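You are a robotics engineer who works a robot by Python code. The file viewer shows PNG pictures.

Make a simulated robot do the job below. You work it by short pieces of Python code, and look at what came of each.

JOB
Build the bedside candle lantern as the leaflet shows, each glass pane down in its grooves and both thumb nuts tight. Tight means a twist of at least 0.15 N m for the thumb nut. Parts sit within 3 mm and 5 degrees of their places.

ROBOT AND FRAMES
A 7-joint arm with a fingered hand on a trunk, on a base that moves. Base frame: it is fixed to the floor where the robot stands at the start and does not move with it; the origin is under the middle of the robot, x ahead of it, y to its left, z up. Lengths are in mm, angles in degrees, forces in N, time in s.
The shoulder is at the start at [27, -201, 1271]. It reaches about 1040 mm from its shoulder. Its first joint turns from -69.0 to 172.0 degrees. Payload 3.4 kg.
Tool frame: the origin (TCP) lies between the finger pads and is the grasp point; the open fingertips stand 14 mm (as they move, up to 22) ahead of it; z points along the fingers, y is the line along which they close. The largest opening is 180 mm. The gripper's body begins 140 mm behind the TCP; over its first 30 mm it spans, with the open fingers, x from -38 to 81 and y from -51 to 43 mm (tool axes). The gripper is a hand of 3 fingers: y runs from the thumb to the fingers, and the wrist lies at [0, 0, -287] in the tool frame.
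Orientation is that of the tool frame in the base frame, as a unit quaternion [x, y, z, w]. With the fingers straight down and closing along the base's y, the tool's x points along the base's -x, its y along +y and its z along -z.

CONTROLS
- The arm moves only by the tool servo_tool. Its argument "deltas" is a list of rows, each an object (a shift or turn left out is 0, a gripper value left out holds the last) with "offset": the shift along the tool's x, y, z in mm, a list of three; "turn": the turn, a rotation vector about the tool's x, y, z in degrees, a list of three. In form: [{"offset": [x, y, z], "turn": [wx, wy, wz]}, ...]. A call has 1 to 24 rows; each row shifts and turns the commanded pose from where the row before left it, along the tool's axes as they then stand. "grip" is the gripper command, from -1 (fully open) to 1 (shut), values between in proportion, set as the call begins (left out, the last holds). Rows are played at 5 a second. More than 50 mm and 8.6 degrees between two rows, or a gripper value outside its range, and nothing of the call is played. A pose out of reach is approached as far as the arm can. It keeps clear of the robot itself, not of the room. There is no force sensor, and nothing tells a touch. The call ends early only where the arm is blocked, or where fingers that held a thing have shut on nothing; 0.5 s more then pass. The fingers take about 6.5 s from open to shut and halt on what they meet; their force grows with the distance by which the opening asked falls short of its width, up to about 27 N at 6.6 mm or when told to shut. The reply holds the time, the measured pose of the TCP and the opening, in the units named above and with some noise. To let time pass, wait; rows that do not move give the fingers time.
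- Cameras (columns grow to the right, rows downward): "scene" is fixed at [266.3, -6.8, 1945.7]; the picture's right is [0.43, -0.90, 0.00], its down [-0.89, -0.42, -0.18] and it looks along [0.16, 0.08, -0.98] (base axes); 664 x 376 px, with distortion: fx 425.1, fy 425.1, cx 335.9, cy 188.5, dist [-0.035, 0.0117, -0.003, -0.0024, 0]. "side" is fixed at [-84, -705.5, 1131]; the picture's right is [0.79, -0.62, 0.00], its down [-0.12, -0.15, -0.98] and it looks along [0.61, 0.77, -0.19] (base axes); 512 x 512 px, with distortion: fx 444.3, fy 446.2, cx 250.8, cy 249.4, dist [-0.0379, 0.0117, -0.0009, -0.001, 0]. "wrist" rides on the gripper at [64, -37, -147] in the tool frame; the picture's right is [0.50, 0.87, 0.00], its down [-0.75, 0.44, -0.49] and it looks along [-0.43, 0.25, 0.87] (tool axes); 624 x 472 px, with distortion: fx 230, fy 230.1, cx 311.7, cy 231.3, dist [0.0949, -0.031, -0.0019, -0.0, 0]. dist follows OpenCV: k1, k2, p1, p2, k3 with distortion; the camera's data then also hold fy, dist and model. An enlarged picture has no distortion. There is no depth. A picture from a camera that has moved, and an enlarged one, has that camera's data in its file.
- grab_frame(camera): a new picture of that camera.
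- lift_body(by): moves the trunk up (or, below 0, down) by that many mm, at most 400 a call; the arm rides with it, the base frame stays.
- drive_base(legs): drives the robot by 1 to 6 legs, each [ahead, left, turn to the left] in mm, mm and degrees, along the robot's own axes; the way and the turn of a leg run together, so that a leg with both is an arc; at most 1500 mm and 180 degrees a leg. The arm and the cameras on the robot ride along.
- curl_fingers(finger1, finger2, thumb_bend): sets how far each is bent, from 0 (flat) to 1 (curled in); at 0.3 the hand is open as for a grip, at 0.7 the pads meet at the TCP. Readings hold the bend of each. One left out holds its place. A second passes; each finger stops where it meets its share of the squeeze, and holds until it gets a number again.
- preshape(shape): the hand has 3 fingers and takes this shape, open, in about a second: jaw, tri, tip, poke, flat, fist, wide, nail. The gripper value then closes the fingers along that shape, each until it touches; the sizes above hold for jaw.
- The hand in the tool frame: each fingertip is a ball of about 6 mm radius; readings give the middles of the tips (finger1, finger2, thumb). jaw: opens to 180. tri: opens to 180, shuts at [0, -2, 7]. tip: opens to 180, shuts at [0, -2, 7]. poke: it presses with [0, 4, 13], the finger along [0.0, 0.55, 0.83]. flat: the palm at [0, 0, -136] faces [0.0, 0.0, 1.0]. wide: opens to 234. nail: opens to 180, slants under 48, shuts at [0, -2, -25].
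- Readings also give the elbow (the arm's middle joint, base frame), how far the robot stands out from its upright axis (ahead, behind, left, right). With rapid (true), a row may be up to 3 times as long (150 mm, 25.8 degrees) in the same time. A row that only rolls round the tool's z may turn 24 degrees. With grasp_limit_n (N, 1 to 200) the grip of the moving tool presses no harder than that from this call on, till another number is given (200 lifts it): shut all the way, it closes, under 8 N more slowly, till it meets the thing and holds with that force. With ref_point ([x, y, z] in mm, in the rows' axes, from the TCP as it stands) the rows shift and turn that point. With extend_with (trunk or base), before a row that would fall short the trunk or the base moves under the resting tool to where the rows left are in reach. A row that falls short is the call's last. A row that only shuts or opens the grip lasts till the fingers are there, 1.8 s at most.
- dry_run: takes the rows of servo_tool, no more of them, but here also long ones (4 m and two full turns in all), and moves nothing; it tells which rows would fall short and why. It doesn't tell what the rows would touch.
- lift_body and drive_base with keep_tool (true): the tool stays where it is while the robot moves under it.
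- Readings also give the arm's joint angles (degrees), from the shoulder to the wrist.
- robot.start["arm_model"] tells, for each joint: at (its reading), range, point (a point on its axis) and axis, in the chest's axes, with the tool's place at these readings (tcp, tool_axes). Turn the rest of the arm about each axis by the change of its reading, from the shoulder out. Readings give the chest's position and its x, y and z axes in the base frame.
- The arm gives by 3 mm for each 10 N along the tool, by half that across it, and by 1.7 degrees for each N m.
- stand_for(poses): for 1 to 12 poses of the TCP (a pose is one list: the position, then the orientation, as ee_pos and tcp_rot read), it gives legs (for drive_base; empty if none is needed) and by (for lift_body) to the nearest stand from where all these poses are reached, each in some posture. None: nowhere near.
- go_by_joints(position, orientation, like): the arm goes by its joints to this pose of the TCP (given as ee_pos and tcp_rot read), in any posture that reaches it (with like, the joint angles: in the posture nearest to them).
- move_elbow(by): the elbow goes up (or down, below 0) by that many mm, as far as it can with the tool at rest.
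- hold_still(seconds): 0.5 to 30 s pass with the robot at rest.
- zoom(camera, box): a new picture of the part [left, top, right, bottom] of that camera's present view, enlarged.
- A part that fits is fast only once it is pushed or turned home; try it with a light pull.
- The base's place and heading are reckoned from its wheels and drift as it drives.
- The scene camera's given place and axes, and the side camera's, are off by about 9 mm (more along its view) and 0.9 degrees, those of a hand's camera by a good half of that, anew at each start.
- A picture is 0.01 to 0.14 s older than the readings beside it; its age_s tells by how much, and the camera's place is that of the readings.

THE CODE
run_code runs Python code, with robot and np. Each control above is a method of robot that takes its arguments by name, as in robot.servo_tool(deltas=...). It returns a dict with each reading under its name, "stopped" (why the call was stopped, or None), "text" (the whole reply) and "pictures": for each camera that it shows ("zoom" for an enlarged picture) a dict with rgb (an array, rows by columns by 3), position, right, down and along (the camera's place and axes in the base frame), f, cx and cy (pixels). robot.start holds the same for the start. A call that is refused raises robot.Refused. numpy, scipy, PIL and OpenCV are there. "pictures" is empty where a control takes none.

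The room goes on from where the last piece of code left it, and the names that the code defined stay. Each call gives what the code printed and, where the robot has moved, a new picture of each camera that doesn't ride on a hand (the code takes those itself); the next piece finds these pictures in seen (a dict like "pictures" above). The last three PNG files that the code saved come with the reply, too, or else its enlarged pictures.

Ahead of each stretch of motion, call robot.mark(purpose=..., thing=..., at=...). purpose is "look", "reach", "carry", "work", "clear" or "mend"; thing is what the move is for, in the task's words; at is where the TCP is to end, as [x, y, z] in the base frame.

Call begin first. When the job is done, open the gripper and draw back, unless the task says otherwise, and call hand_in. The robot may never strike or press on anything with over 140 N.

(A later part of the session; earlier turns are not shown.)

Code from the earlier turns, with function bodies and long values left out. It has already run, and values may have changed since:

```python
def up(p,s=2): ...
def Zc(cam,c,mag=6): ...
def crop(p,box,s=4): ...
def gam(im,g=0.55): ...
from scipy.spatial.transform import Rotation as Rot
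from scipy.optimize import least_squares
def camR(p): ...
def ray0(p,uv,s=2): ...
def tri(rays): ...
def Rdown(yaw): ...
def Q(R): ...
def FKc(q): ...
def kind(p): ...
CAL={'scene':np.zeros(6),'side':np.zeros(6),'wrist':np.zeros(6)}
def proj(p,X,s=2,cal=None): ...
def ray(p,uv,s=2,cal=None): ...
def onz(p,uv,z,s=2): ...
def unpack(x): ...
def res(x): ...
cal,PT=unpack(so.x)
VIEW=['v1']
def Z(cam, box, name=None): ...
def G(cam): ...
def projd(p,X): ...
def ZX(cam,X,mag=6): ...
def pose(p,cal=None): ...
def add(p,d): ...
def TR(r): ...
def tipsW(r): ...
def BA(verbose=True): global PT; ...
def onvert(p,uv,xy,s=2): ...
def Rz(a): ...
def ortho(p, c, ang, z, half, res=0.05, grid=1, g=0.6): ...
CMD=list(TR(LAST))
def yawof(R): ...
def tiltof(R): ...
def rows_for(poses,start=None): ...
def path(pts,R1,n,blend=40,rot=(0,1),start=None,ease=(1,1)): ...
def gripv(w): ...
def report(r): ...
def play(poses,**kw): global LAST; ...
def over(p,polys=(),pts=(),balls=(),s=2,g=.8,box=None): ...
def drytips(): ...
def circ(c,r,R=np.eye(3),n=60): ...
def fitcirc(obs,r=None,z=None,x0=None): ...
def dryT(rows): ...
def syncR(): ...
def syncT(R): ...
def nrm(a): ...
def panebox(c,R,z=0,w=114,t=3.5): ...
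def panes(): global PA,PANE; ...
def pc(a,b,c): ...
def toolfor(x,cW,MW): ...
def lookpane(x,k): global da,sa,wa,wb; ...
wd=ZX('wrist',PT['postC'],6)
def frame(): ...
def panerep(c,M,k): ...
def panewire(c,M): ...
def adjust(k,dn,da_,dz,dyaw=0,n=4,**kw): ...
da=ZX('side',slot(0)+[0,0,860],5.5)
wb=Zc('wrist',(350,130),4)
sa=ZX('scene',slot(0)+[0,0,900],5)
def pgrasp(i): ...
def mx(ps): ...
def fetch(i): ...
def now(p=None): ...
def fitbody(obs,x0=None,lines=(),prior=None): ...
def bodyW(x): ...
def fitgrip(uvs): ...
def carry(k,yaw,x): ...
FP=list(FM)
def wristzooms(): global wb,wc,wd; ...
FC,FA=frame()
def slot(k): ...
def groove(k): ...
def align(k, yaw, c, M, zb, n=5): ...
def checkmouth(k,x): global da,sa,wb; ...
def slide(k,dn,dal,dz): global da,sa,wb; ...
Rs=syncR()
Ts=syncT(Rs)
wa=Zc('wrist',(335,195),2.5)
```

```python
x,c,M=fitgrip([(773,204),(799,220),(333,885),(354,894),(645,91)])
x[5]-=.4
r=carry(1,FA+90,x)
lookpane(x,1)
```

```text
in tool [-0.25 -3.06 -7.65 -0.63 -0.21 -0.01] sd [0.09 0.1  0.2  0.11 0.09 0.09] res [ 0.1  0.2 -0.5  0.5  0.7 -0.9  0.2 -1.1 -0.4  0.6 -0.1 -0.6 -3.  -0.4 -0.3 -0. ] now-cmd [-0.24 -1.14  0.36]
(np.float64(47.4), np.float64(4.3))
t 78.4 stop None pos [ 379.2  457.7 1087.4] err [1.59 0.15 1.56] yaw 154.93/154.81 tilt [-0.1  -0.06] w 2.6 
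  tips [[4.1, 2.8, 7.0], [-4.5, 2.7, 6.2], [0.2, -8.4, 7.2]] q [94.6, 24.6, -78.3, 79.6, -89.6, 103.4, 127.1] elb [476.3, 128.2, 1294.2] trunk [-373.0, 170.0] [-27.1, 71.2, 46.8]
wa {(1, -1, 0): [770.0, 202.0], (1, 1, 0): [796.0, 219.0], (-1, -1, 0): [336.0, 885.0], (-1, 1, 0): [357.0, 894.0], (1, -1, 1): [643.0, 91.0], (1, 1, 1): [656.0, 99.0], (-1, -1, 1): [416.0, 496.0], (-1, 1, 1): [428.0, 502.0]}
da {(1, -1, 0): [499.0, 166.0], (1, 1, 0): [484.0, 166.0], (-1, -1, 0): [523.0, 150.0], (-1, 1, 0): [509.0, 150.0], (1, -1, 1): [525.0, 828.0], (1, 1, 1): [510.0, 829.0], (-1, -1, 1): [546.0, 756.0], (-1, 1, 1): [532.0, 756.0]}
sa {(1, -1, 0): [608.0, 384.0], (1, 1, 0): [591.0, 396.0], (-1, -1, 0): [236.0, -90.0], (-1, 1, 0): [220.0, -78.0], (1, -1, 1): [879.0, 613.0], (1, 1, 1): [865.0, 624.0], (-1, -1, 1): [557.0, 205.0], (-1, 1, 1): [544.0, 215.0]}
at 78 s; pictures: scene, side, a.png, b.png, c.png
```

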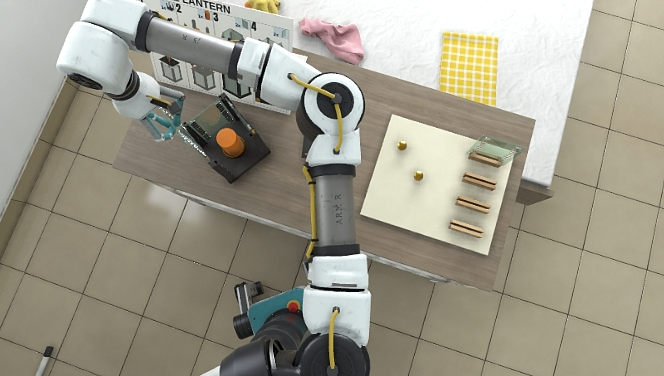

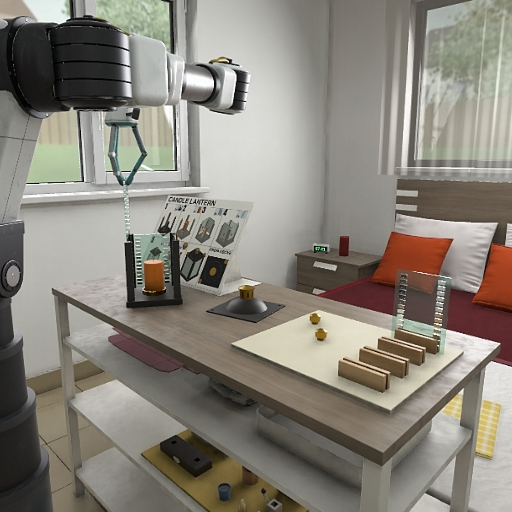

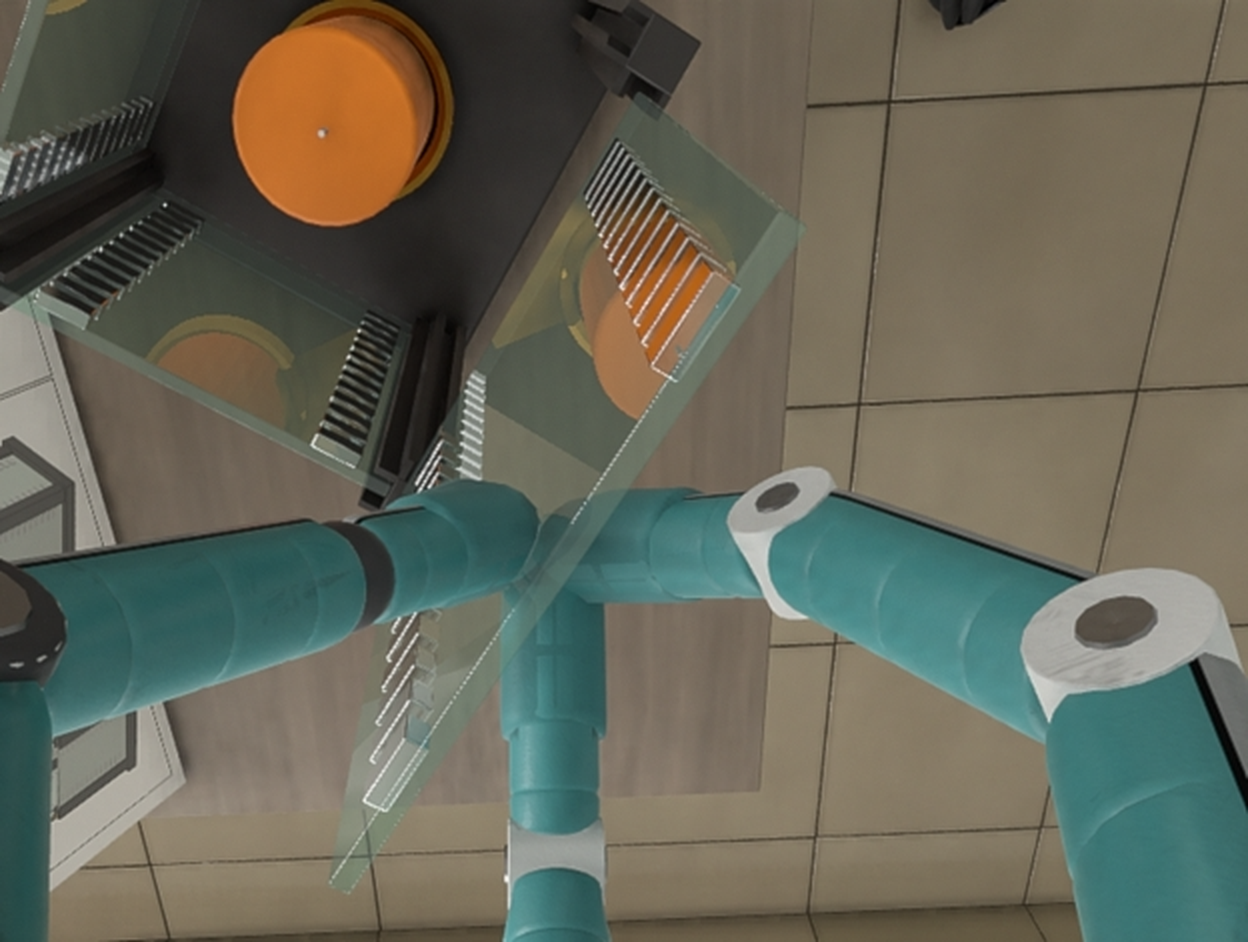

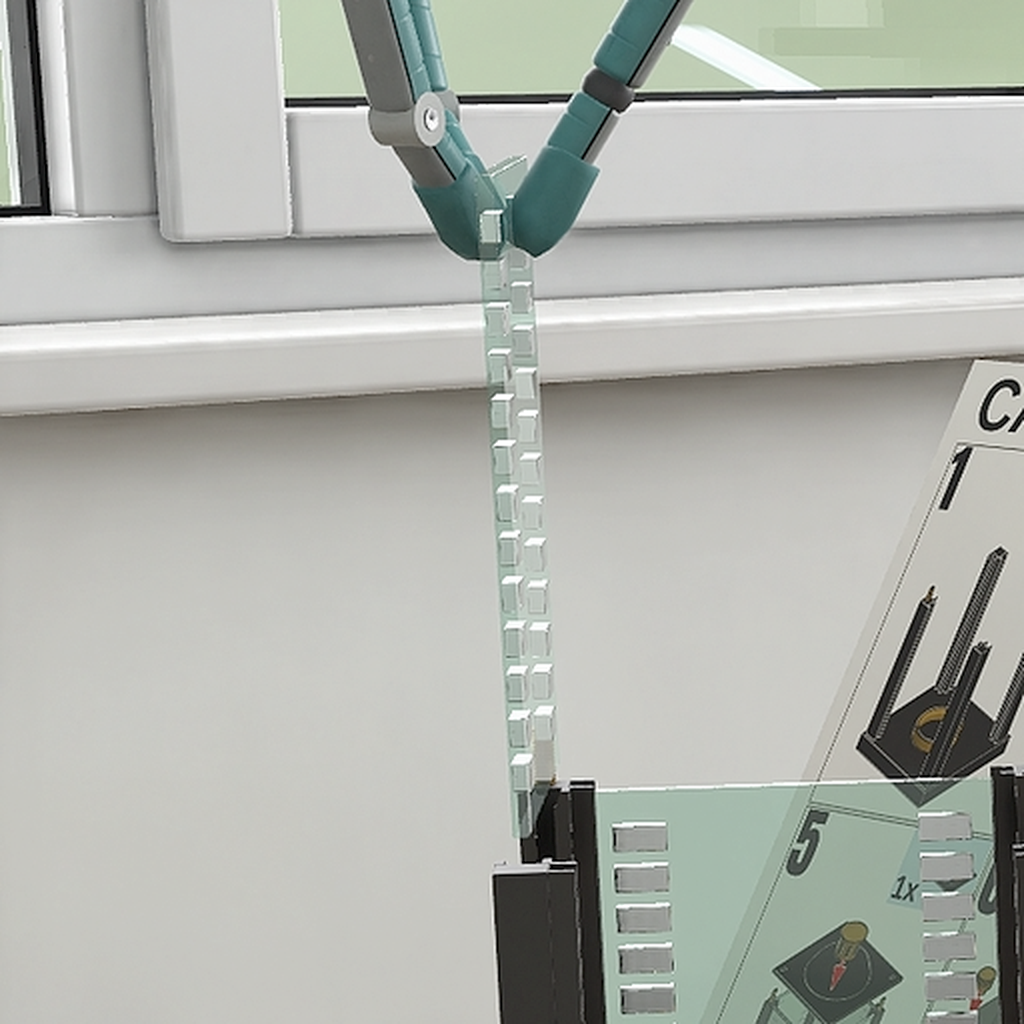

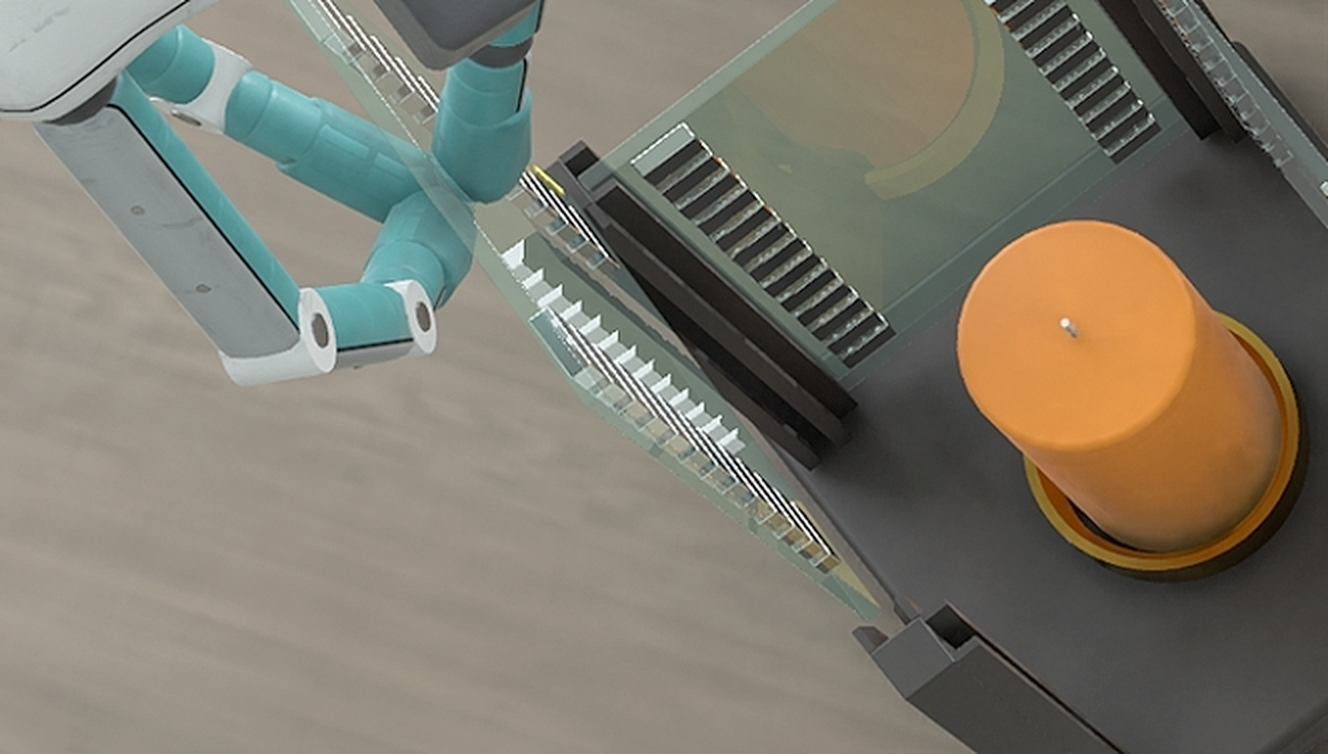

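```python
wristzooms()
```

```text
{'postC': [676.0, 131.0], 'inC': [497.0, 185.0]}
{}
{}
at 78 s; pictures: a.png, b.png, c.png
```

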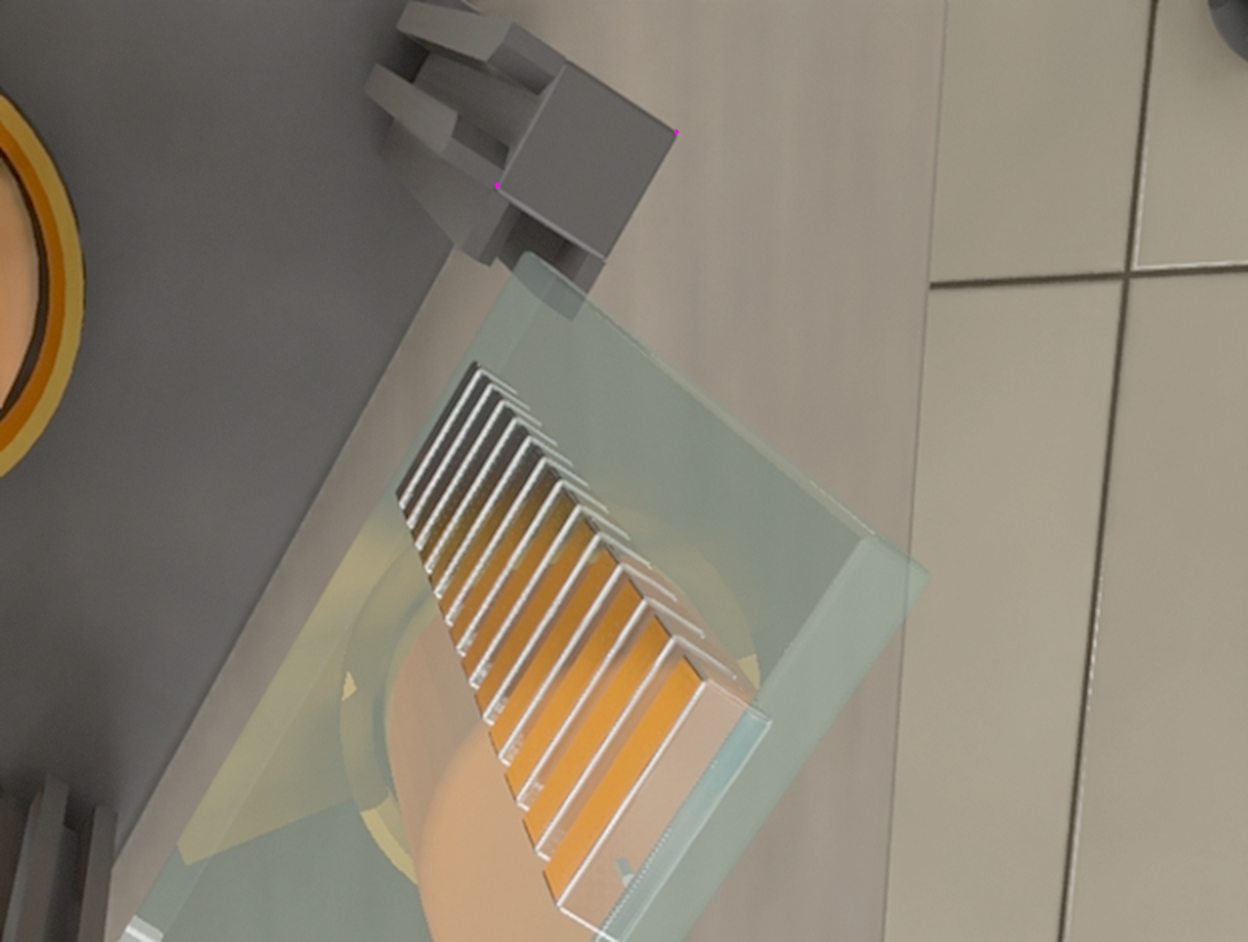

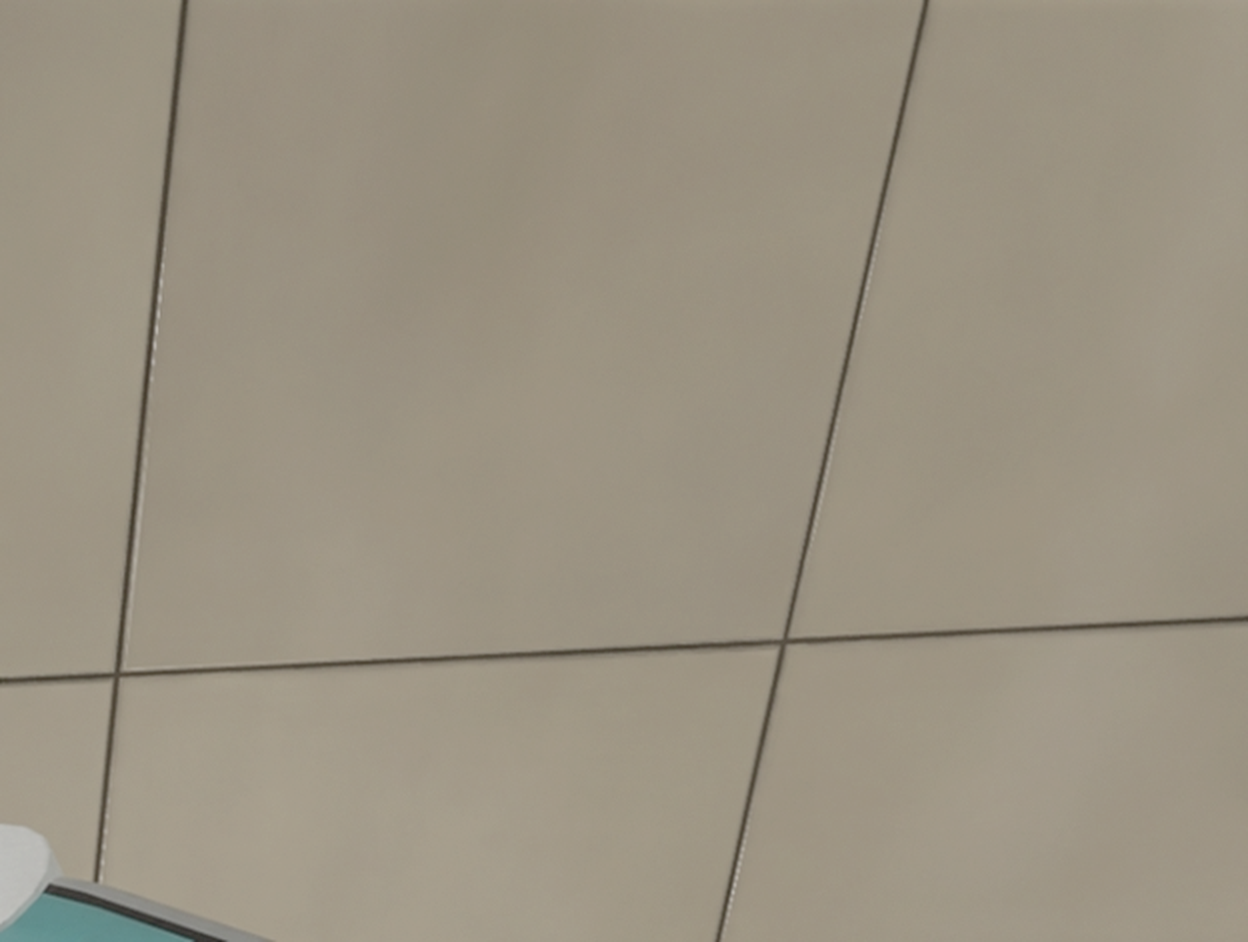

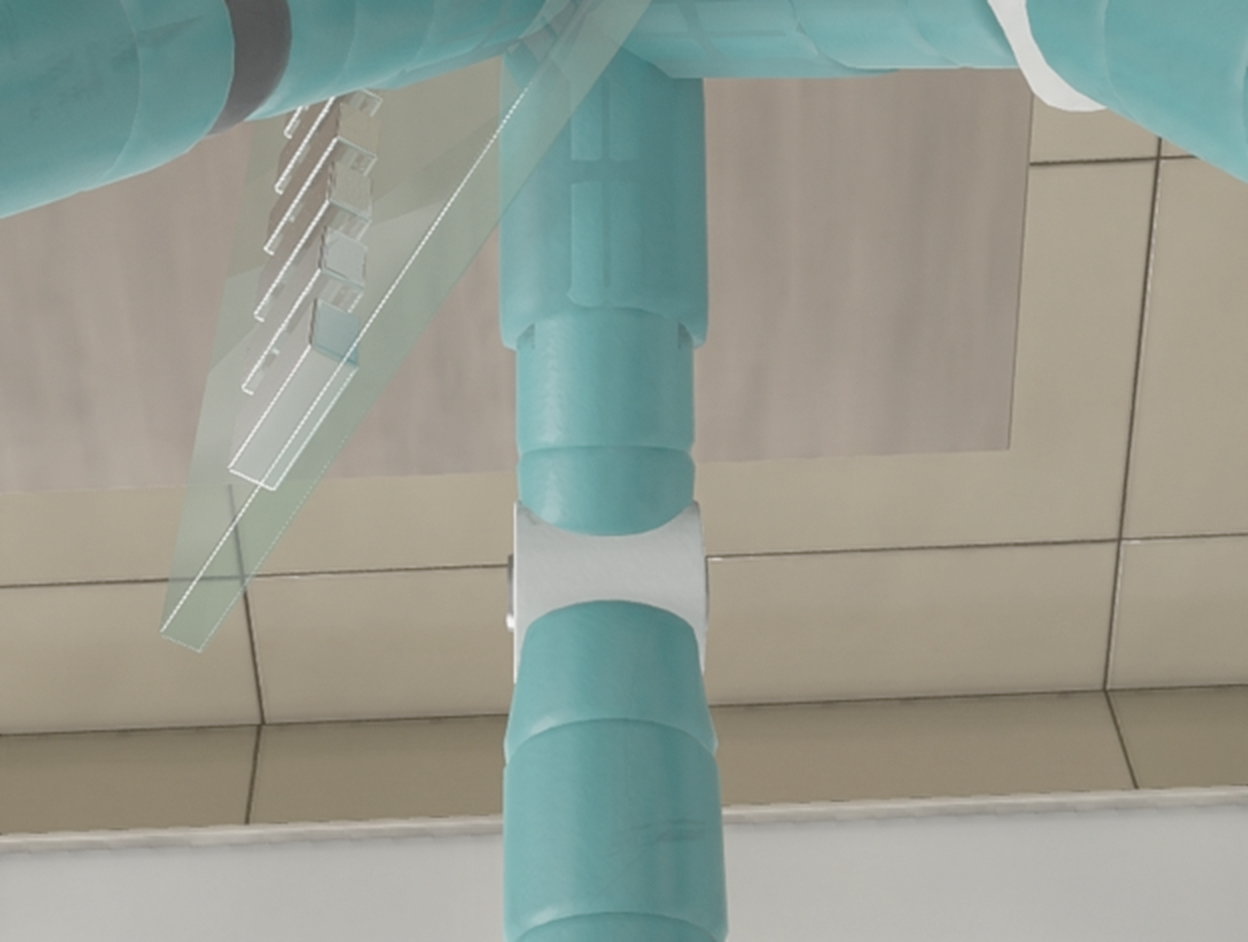

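```python
def fitjoint(obs,fixed,x0,lines=(),prior=None):
    T,R=now();v=VIEW[0]
    def mk(x): return T+R@x[:3],R@Rot.from_rotvec(x[3:6],degrees=True).as_matrix()
    def f(x):
        CAL[v]=x[6:].copy()
        c,M=mk(x);r=[(proj(p,c+M@np.array(X))-uv)/(2 if p['cam']=='wrist' else 1.2) for p,X,uv in obs]+[(proj(p,PT[k])-uv)/2 for p,k,uv in fixed]
        for p,A,B,uv in lines:
            a,b=proj(p,c+M@np.array(A)),proj(p,c+M@np.array(B));d=(b-a)/np.linalg.norm(b-a);e=np.array(uv)-a;r.append([(d[0]*e[1]-d[1]*e[0])/1.2])
        if prior is not None: r.append((x[:6]-prior[0])/np.array(prior[1]))
        return np.concatenate(r+[x[6:]/[1,1,1,.12,.12,.12]])
    so=least_squares(f,np.r_[x0,np.zeros(6)]);CAL[v]=so.x[6:].copy()
    print('in tool',so.x[:6],'view',so.x[6:],'sd',np.sqrt(np.diag(np.linalg.inv(so.jac.T@so.jac)))[:6],'res',np.round(so.fun,1),'true-cmd',T+so.x[6:9]-CMD[0])
    xx=so.x[:6].copy();xx[:3]-=R.T@so.x[6:9]
    return xx,*mk(so.x)
x,c,M=fitjoint([(wb,pc(1,-1,0),(867,533)),(wb,pc(1,1,0),(931,574)),(wb,pc(1,-1,1),(526,250)),(wd,pc(-1,-1,0),(159,635)),(wd,pc(-1,1,0),(199,653)),(da,pc(-1,-1,0),(527,155)),(da,pc(1,1,1),(512,837)),(sa,pc(1,1,1),(869,624))],[(wb,'postC',(677,133)),(wb,'inC',(497,189))],x)
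panerep(c,M,1)
over(sa,polys=panewire(c,M)+groove(1),s=5,box=(1800,1200,2600,1900),g=.6).save('a.png')
over(da,polys=panewire(c,M),s=6,box=(1300,2150,1900,2750),g=.6).save('b.png')
```

```text
in tool [ 0.04 -2.67 -5.98  0.2  -0.47  0.99] view [-0.38 -0.24 -2.24  0.01 -0.02 -0.  ] sd [0.28 0.22 0.2  0.1  0.11 0.12] res [ 1.2  0.2 -1.2 -0.3  0.9  0.3 -0.  -0.1  0.2 -0.3 -0.   0.5  0.9 -0.7 -0.1 -0.8 -0.4  0.6 -0.6 -0.6 -0.4 -0.2 -2.2  0.1 -0.1 -0. ] true-cmd [1.3  0.16 0.15]
(normal out, along, z) top [  -1.01   -0.76 1094.21] bottom [ -1.09  -1.73 936.71] corners [  0.25  55.26 936.36] [ -2.43 -58.71 937.06] yaw 88.65358072345997
at 78 s; pictures: a.png, b.png
```

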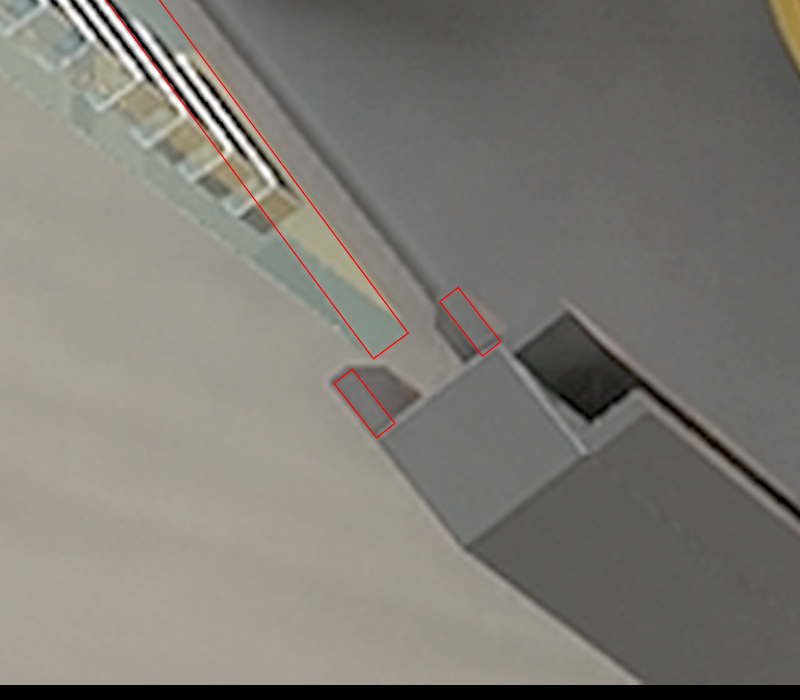

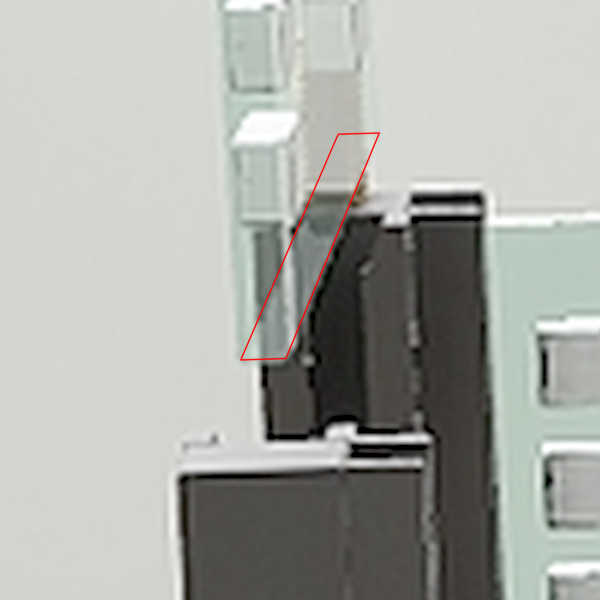

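```python
r=align(1,FA+90,c,M,929)
c,M=checkmouth(1,x)
```

```text
shift [-1.28 -0.35 -7.71] [-0.31  0.17  1.35]
t 79.7 stop None pos [ 374.7  458.7 1078.2] err [-1.62  1.5   0.06] yaw 156.08/156.16 tilt [-0.01 -0.83] w 2.6 
  tips [[4.1, 2.8, 7.0], [-4.5, 2.7, 6.2], [0.2, -8.4, 7.2]] q [96.7, 24.5, -82.5, 79.6, -87.1, 101.0, 126.3] elb [479.1, 126.1, 1303.0] trunk [-374.0, 169.0] [-27.2, 71.2, 46.8]
(normal out, along, z) top [   1.45    0.28 1086.79] bottom [  0.15   0.8  929.29] corners [  0.31  57.8  929.48] [ -0.01 -56.2  929.11] yaw 89.84144752085415
at 80 s; pictures: scene, side, a.png, b.png, c.png
```

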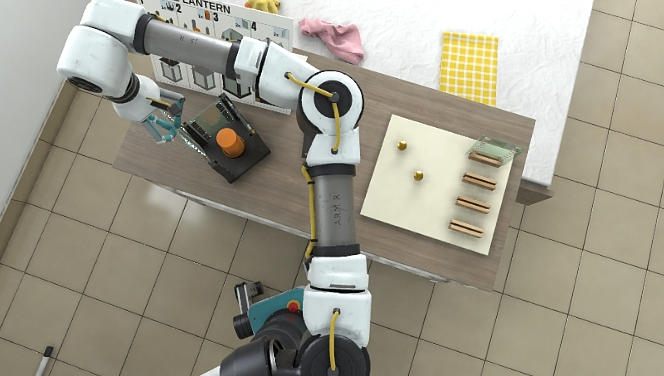

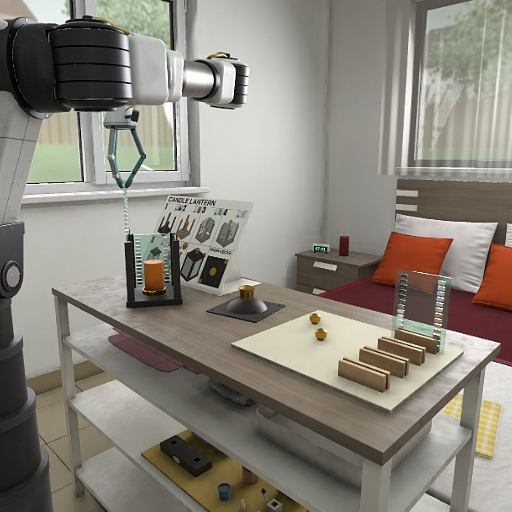

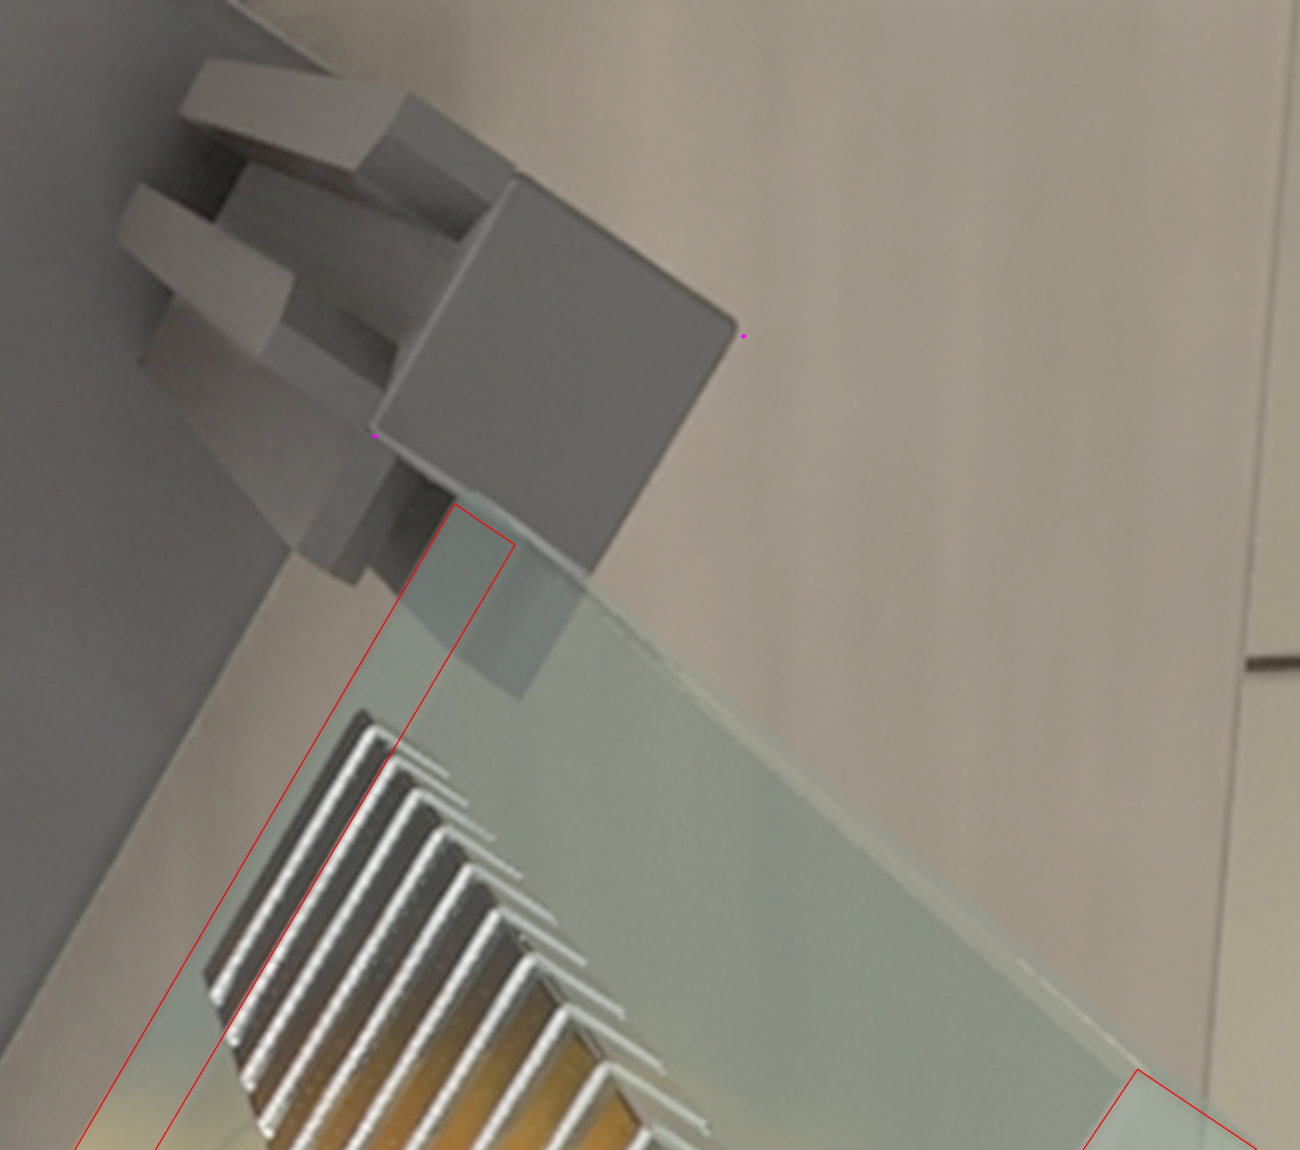

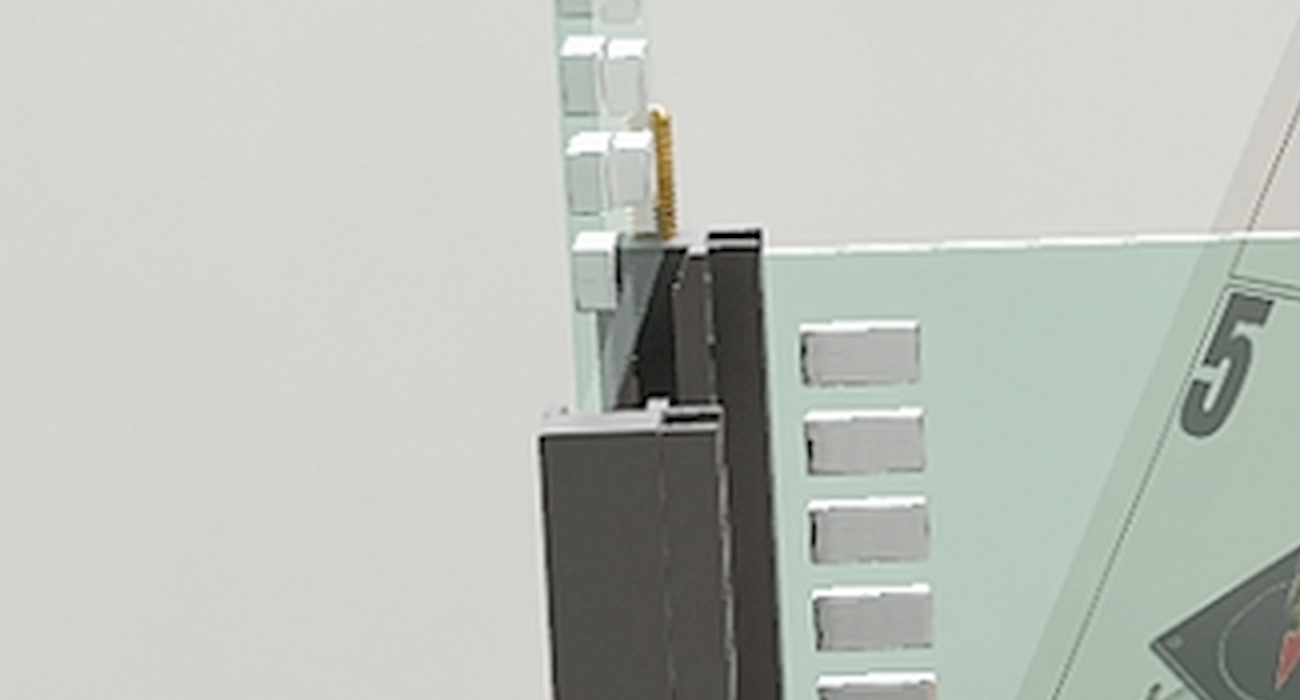

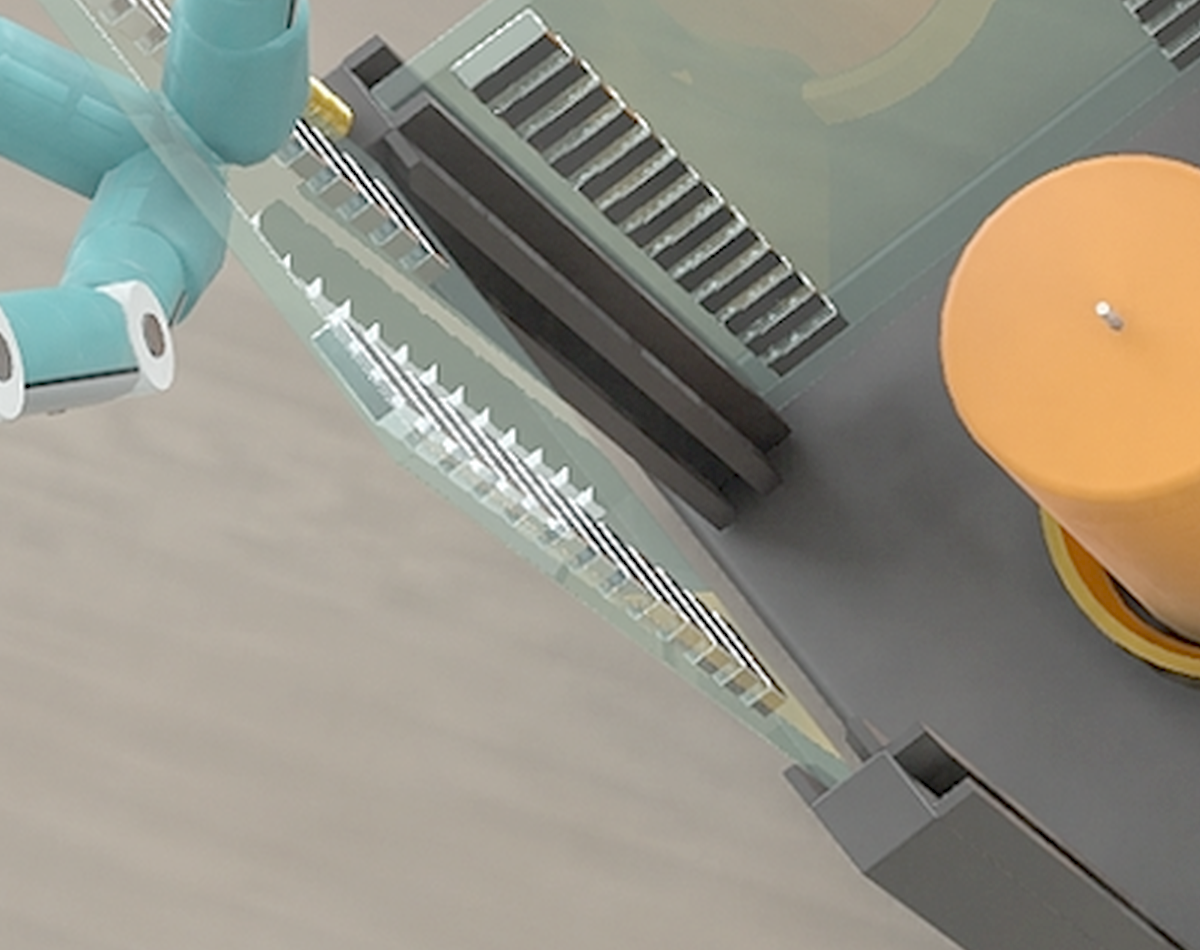

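```python
def nudge(k,dn,dal,dz):
    d=Rz(FA+90*k)@[dn,dal,0]
    return play([(CMD[0]+d*f+[0,0,dz*g],CMD[1]) for f,g in [(.6,0),(1,.1),(1,.5),(1,1)]])
r=nudge(1,-.5,-1.1,-2.5)
c,M=checkmouth(1,x)
```

```text
t 80.8 stop None pos [ 377.   457.7 1077.4] err [-0.24 -0.29  1.76] yaw 156.08/156.16 tilt [-0.01 -0.83] w 2.6 
  tips [[4.1, 2.8, 7.0], [-4.5, 2.7, 6.2], [0.2, -8.4, 7.2]] q [96.5, 24.6, -82.6, 79.5, -87.3, 100.8, 126.1] elb [479.4, 125.5, 1301.5] trunk [-374.0, 169.0] [-27.1, 71.2, 46.8]
(normal out, along, z) top [   0.02   -0.85 1085.8 ] bottom [ -1.38  -0.4  928.3 ] corners [ -1.15  56.6  928.46] [ -1.6  -57.4  928.14] yaw 89.77688737762684
at 81 s; pictures: scene, side, a.png, b.png, c.png
```

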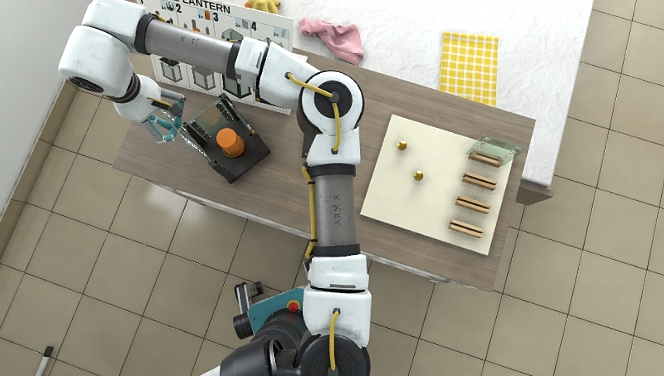

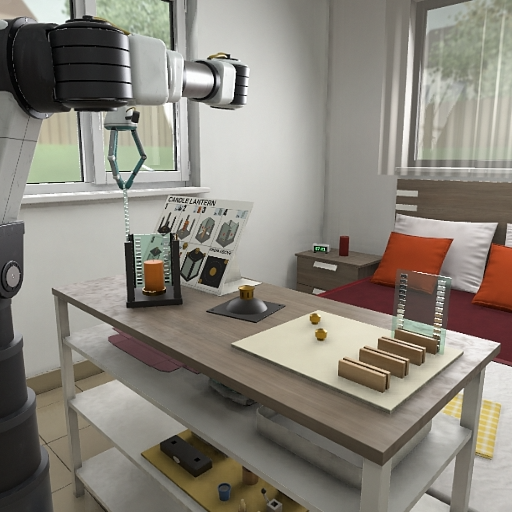

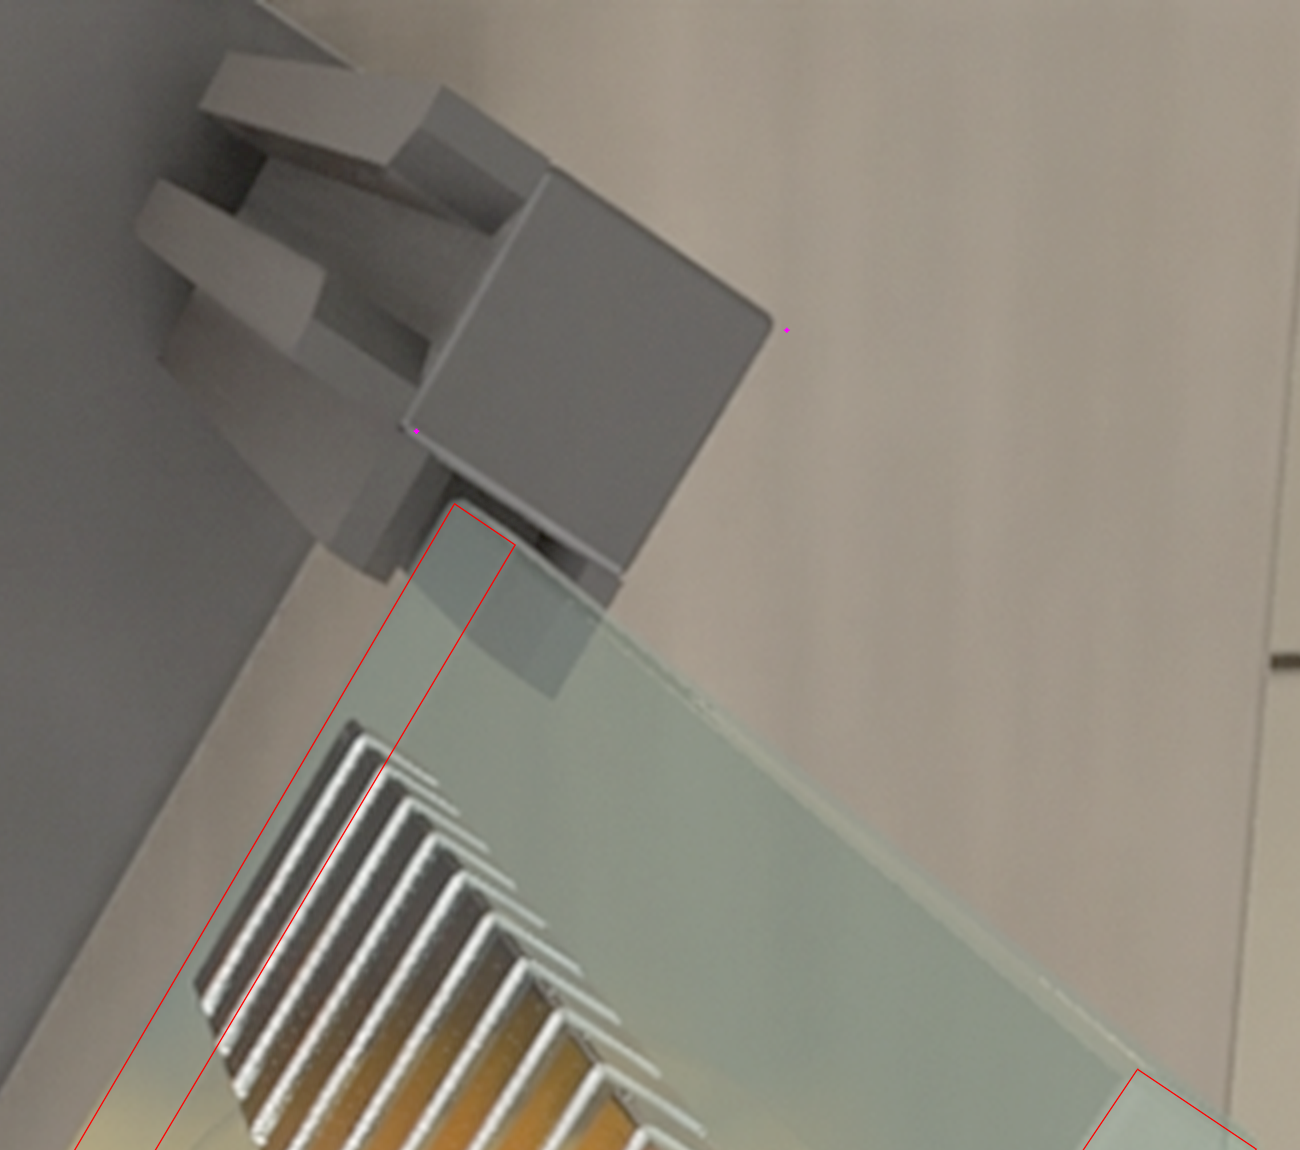

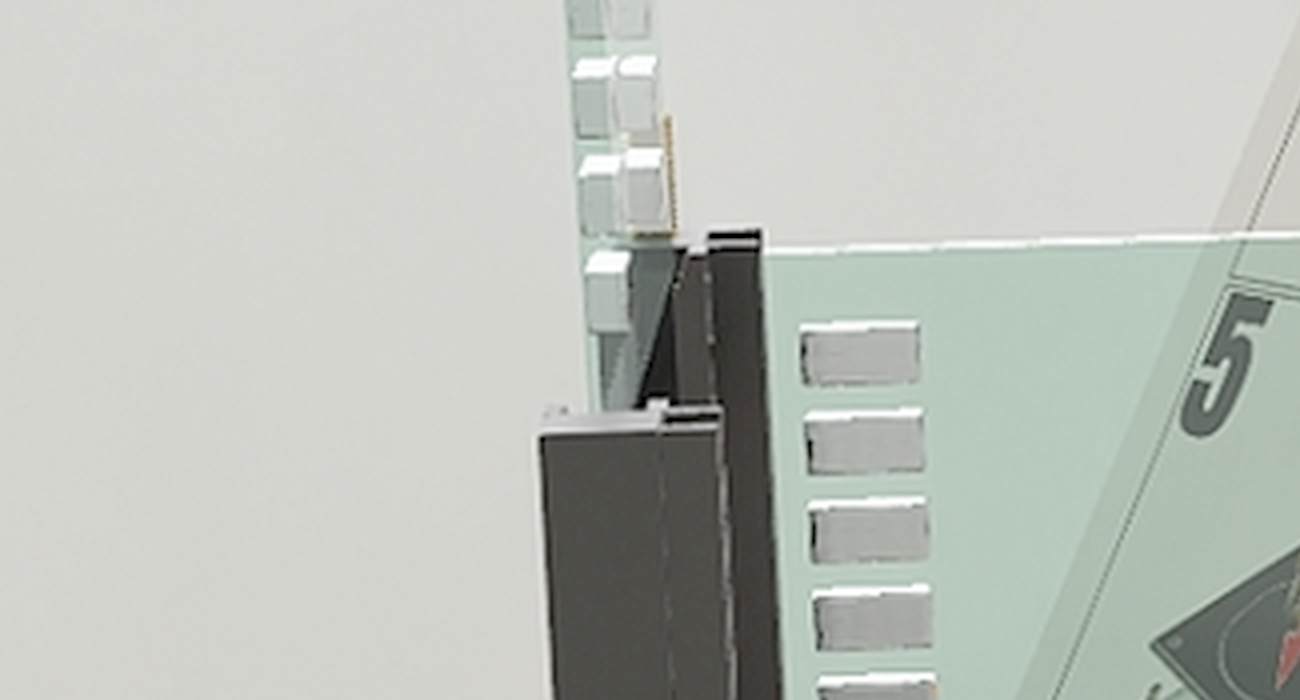

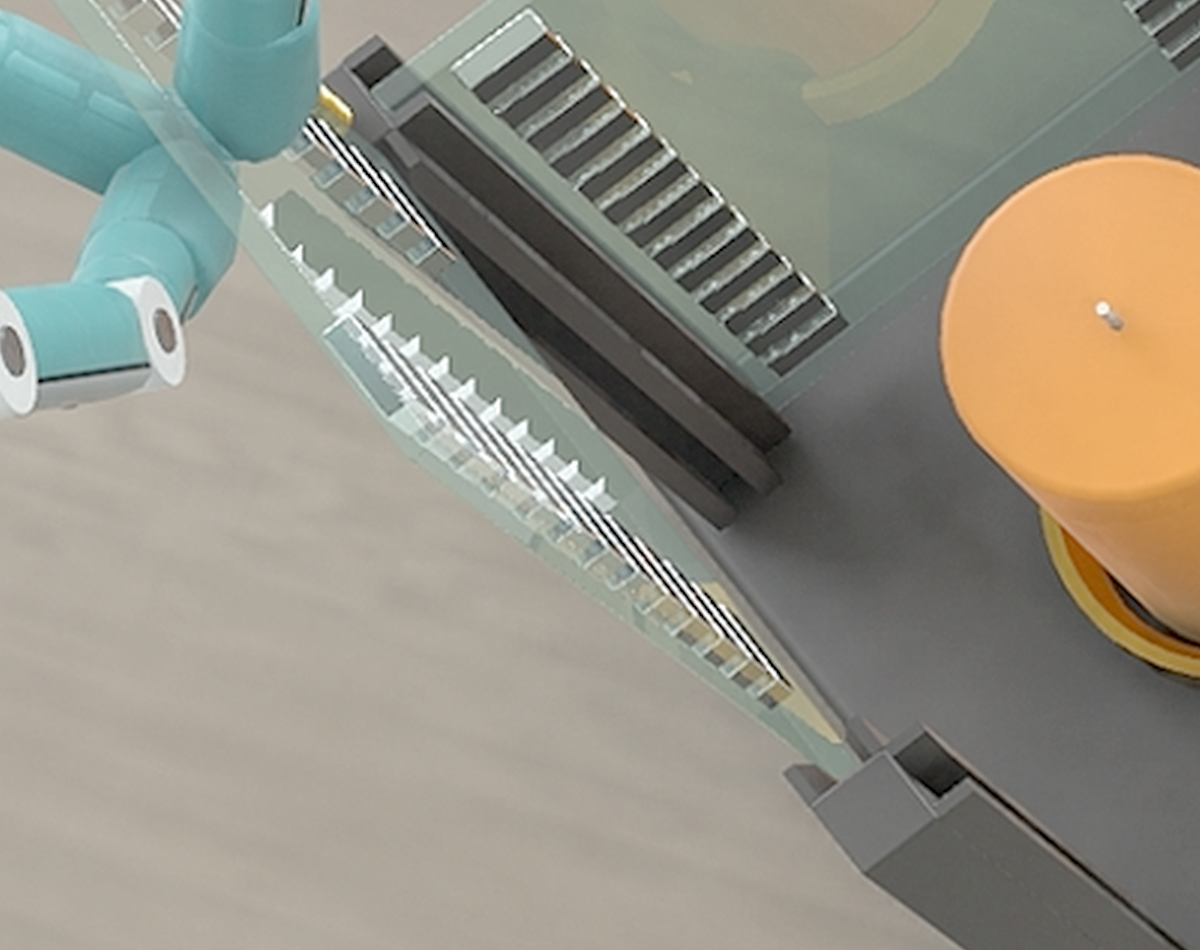

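```python
slide(1,-.3,.5,769.8-927.0)
```

```text
t 84.4 stop None pos [377.3 456.6 920.1] err [-0.   -0.81  1.66] yaw 156.08/156.16 tilt [-0.01 -0.83] w 2.7 
  tips [[4.1, 2.8, 7.0], [-4.5, 2.7, 6.2], [0.2, -8.4, 7.2]] q [84.6, 25.5, -87.9, 81.0, -96.2, 88.8, 126.1] elb [478.0, 121.9, 1223.9] trunk [-374.0, 169.0] [-27.1, 71.2, 46.8]
at 84 s; pictures: scene, side, a.png, b.png, c.png
```

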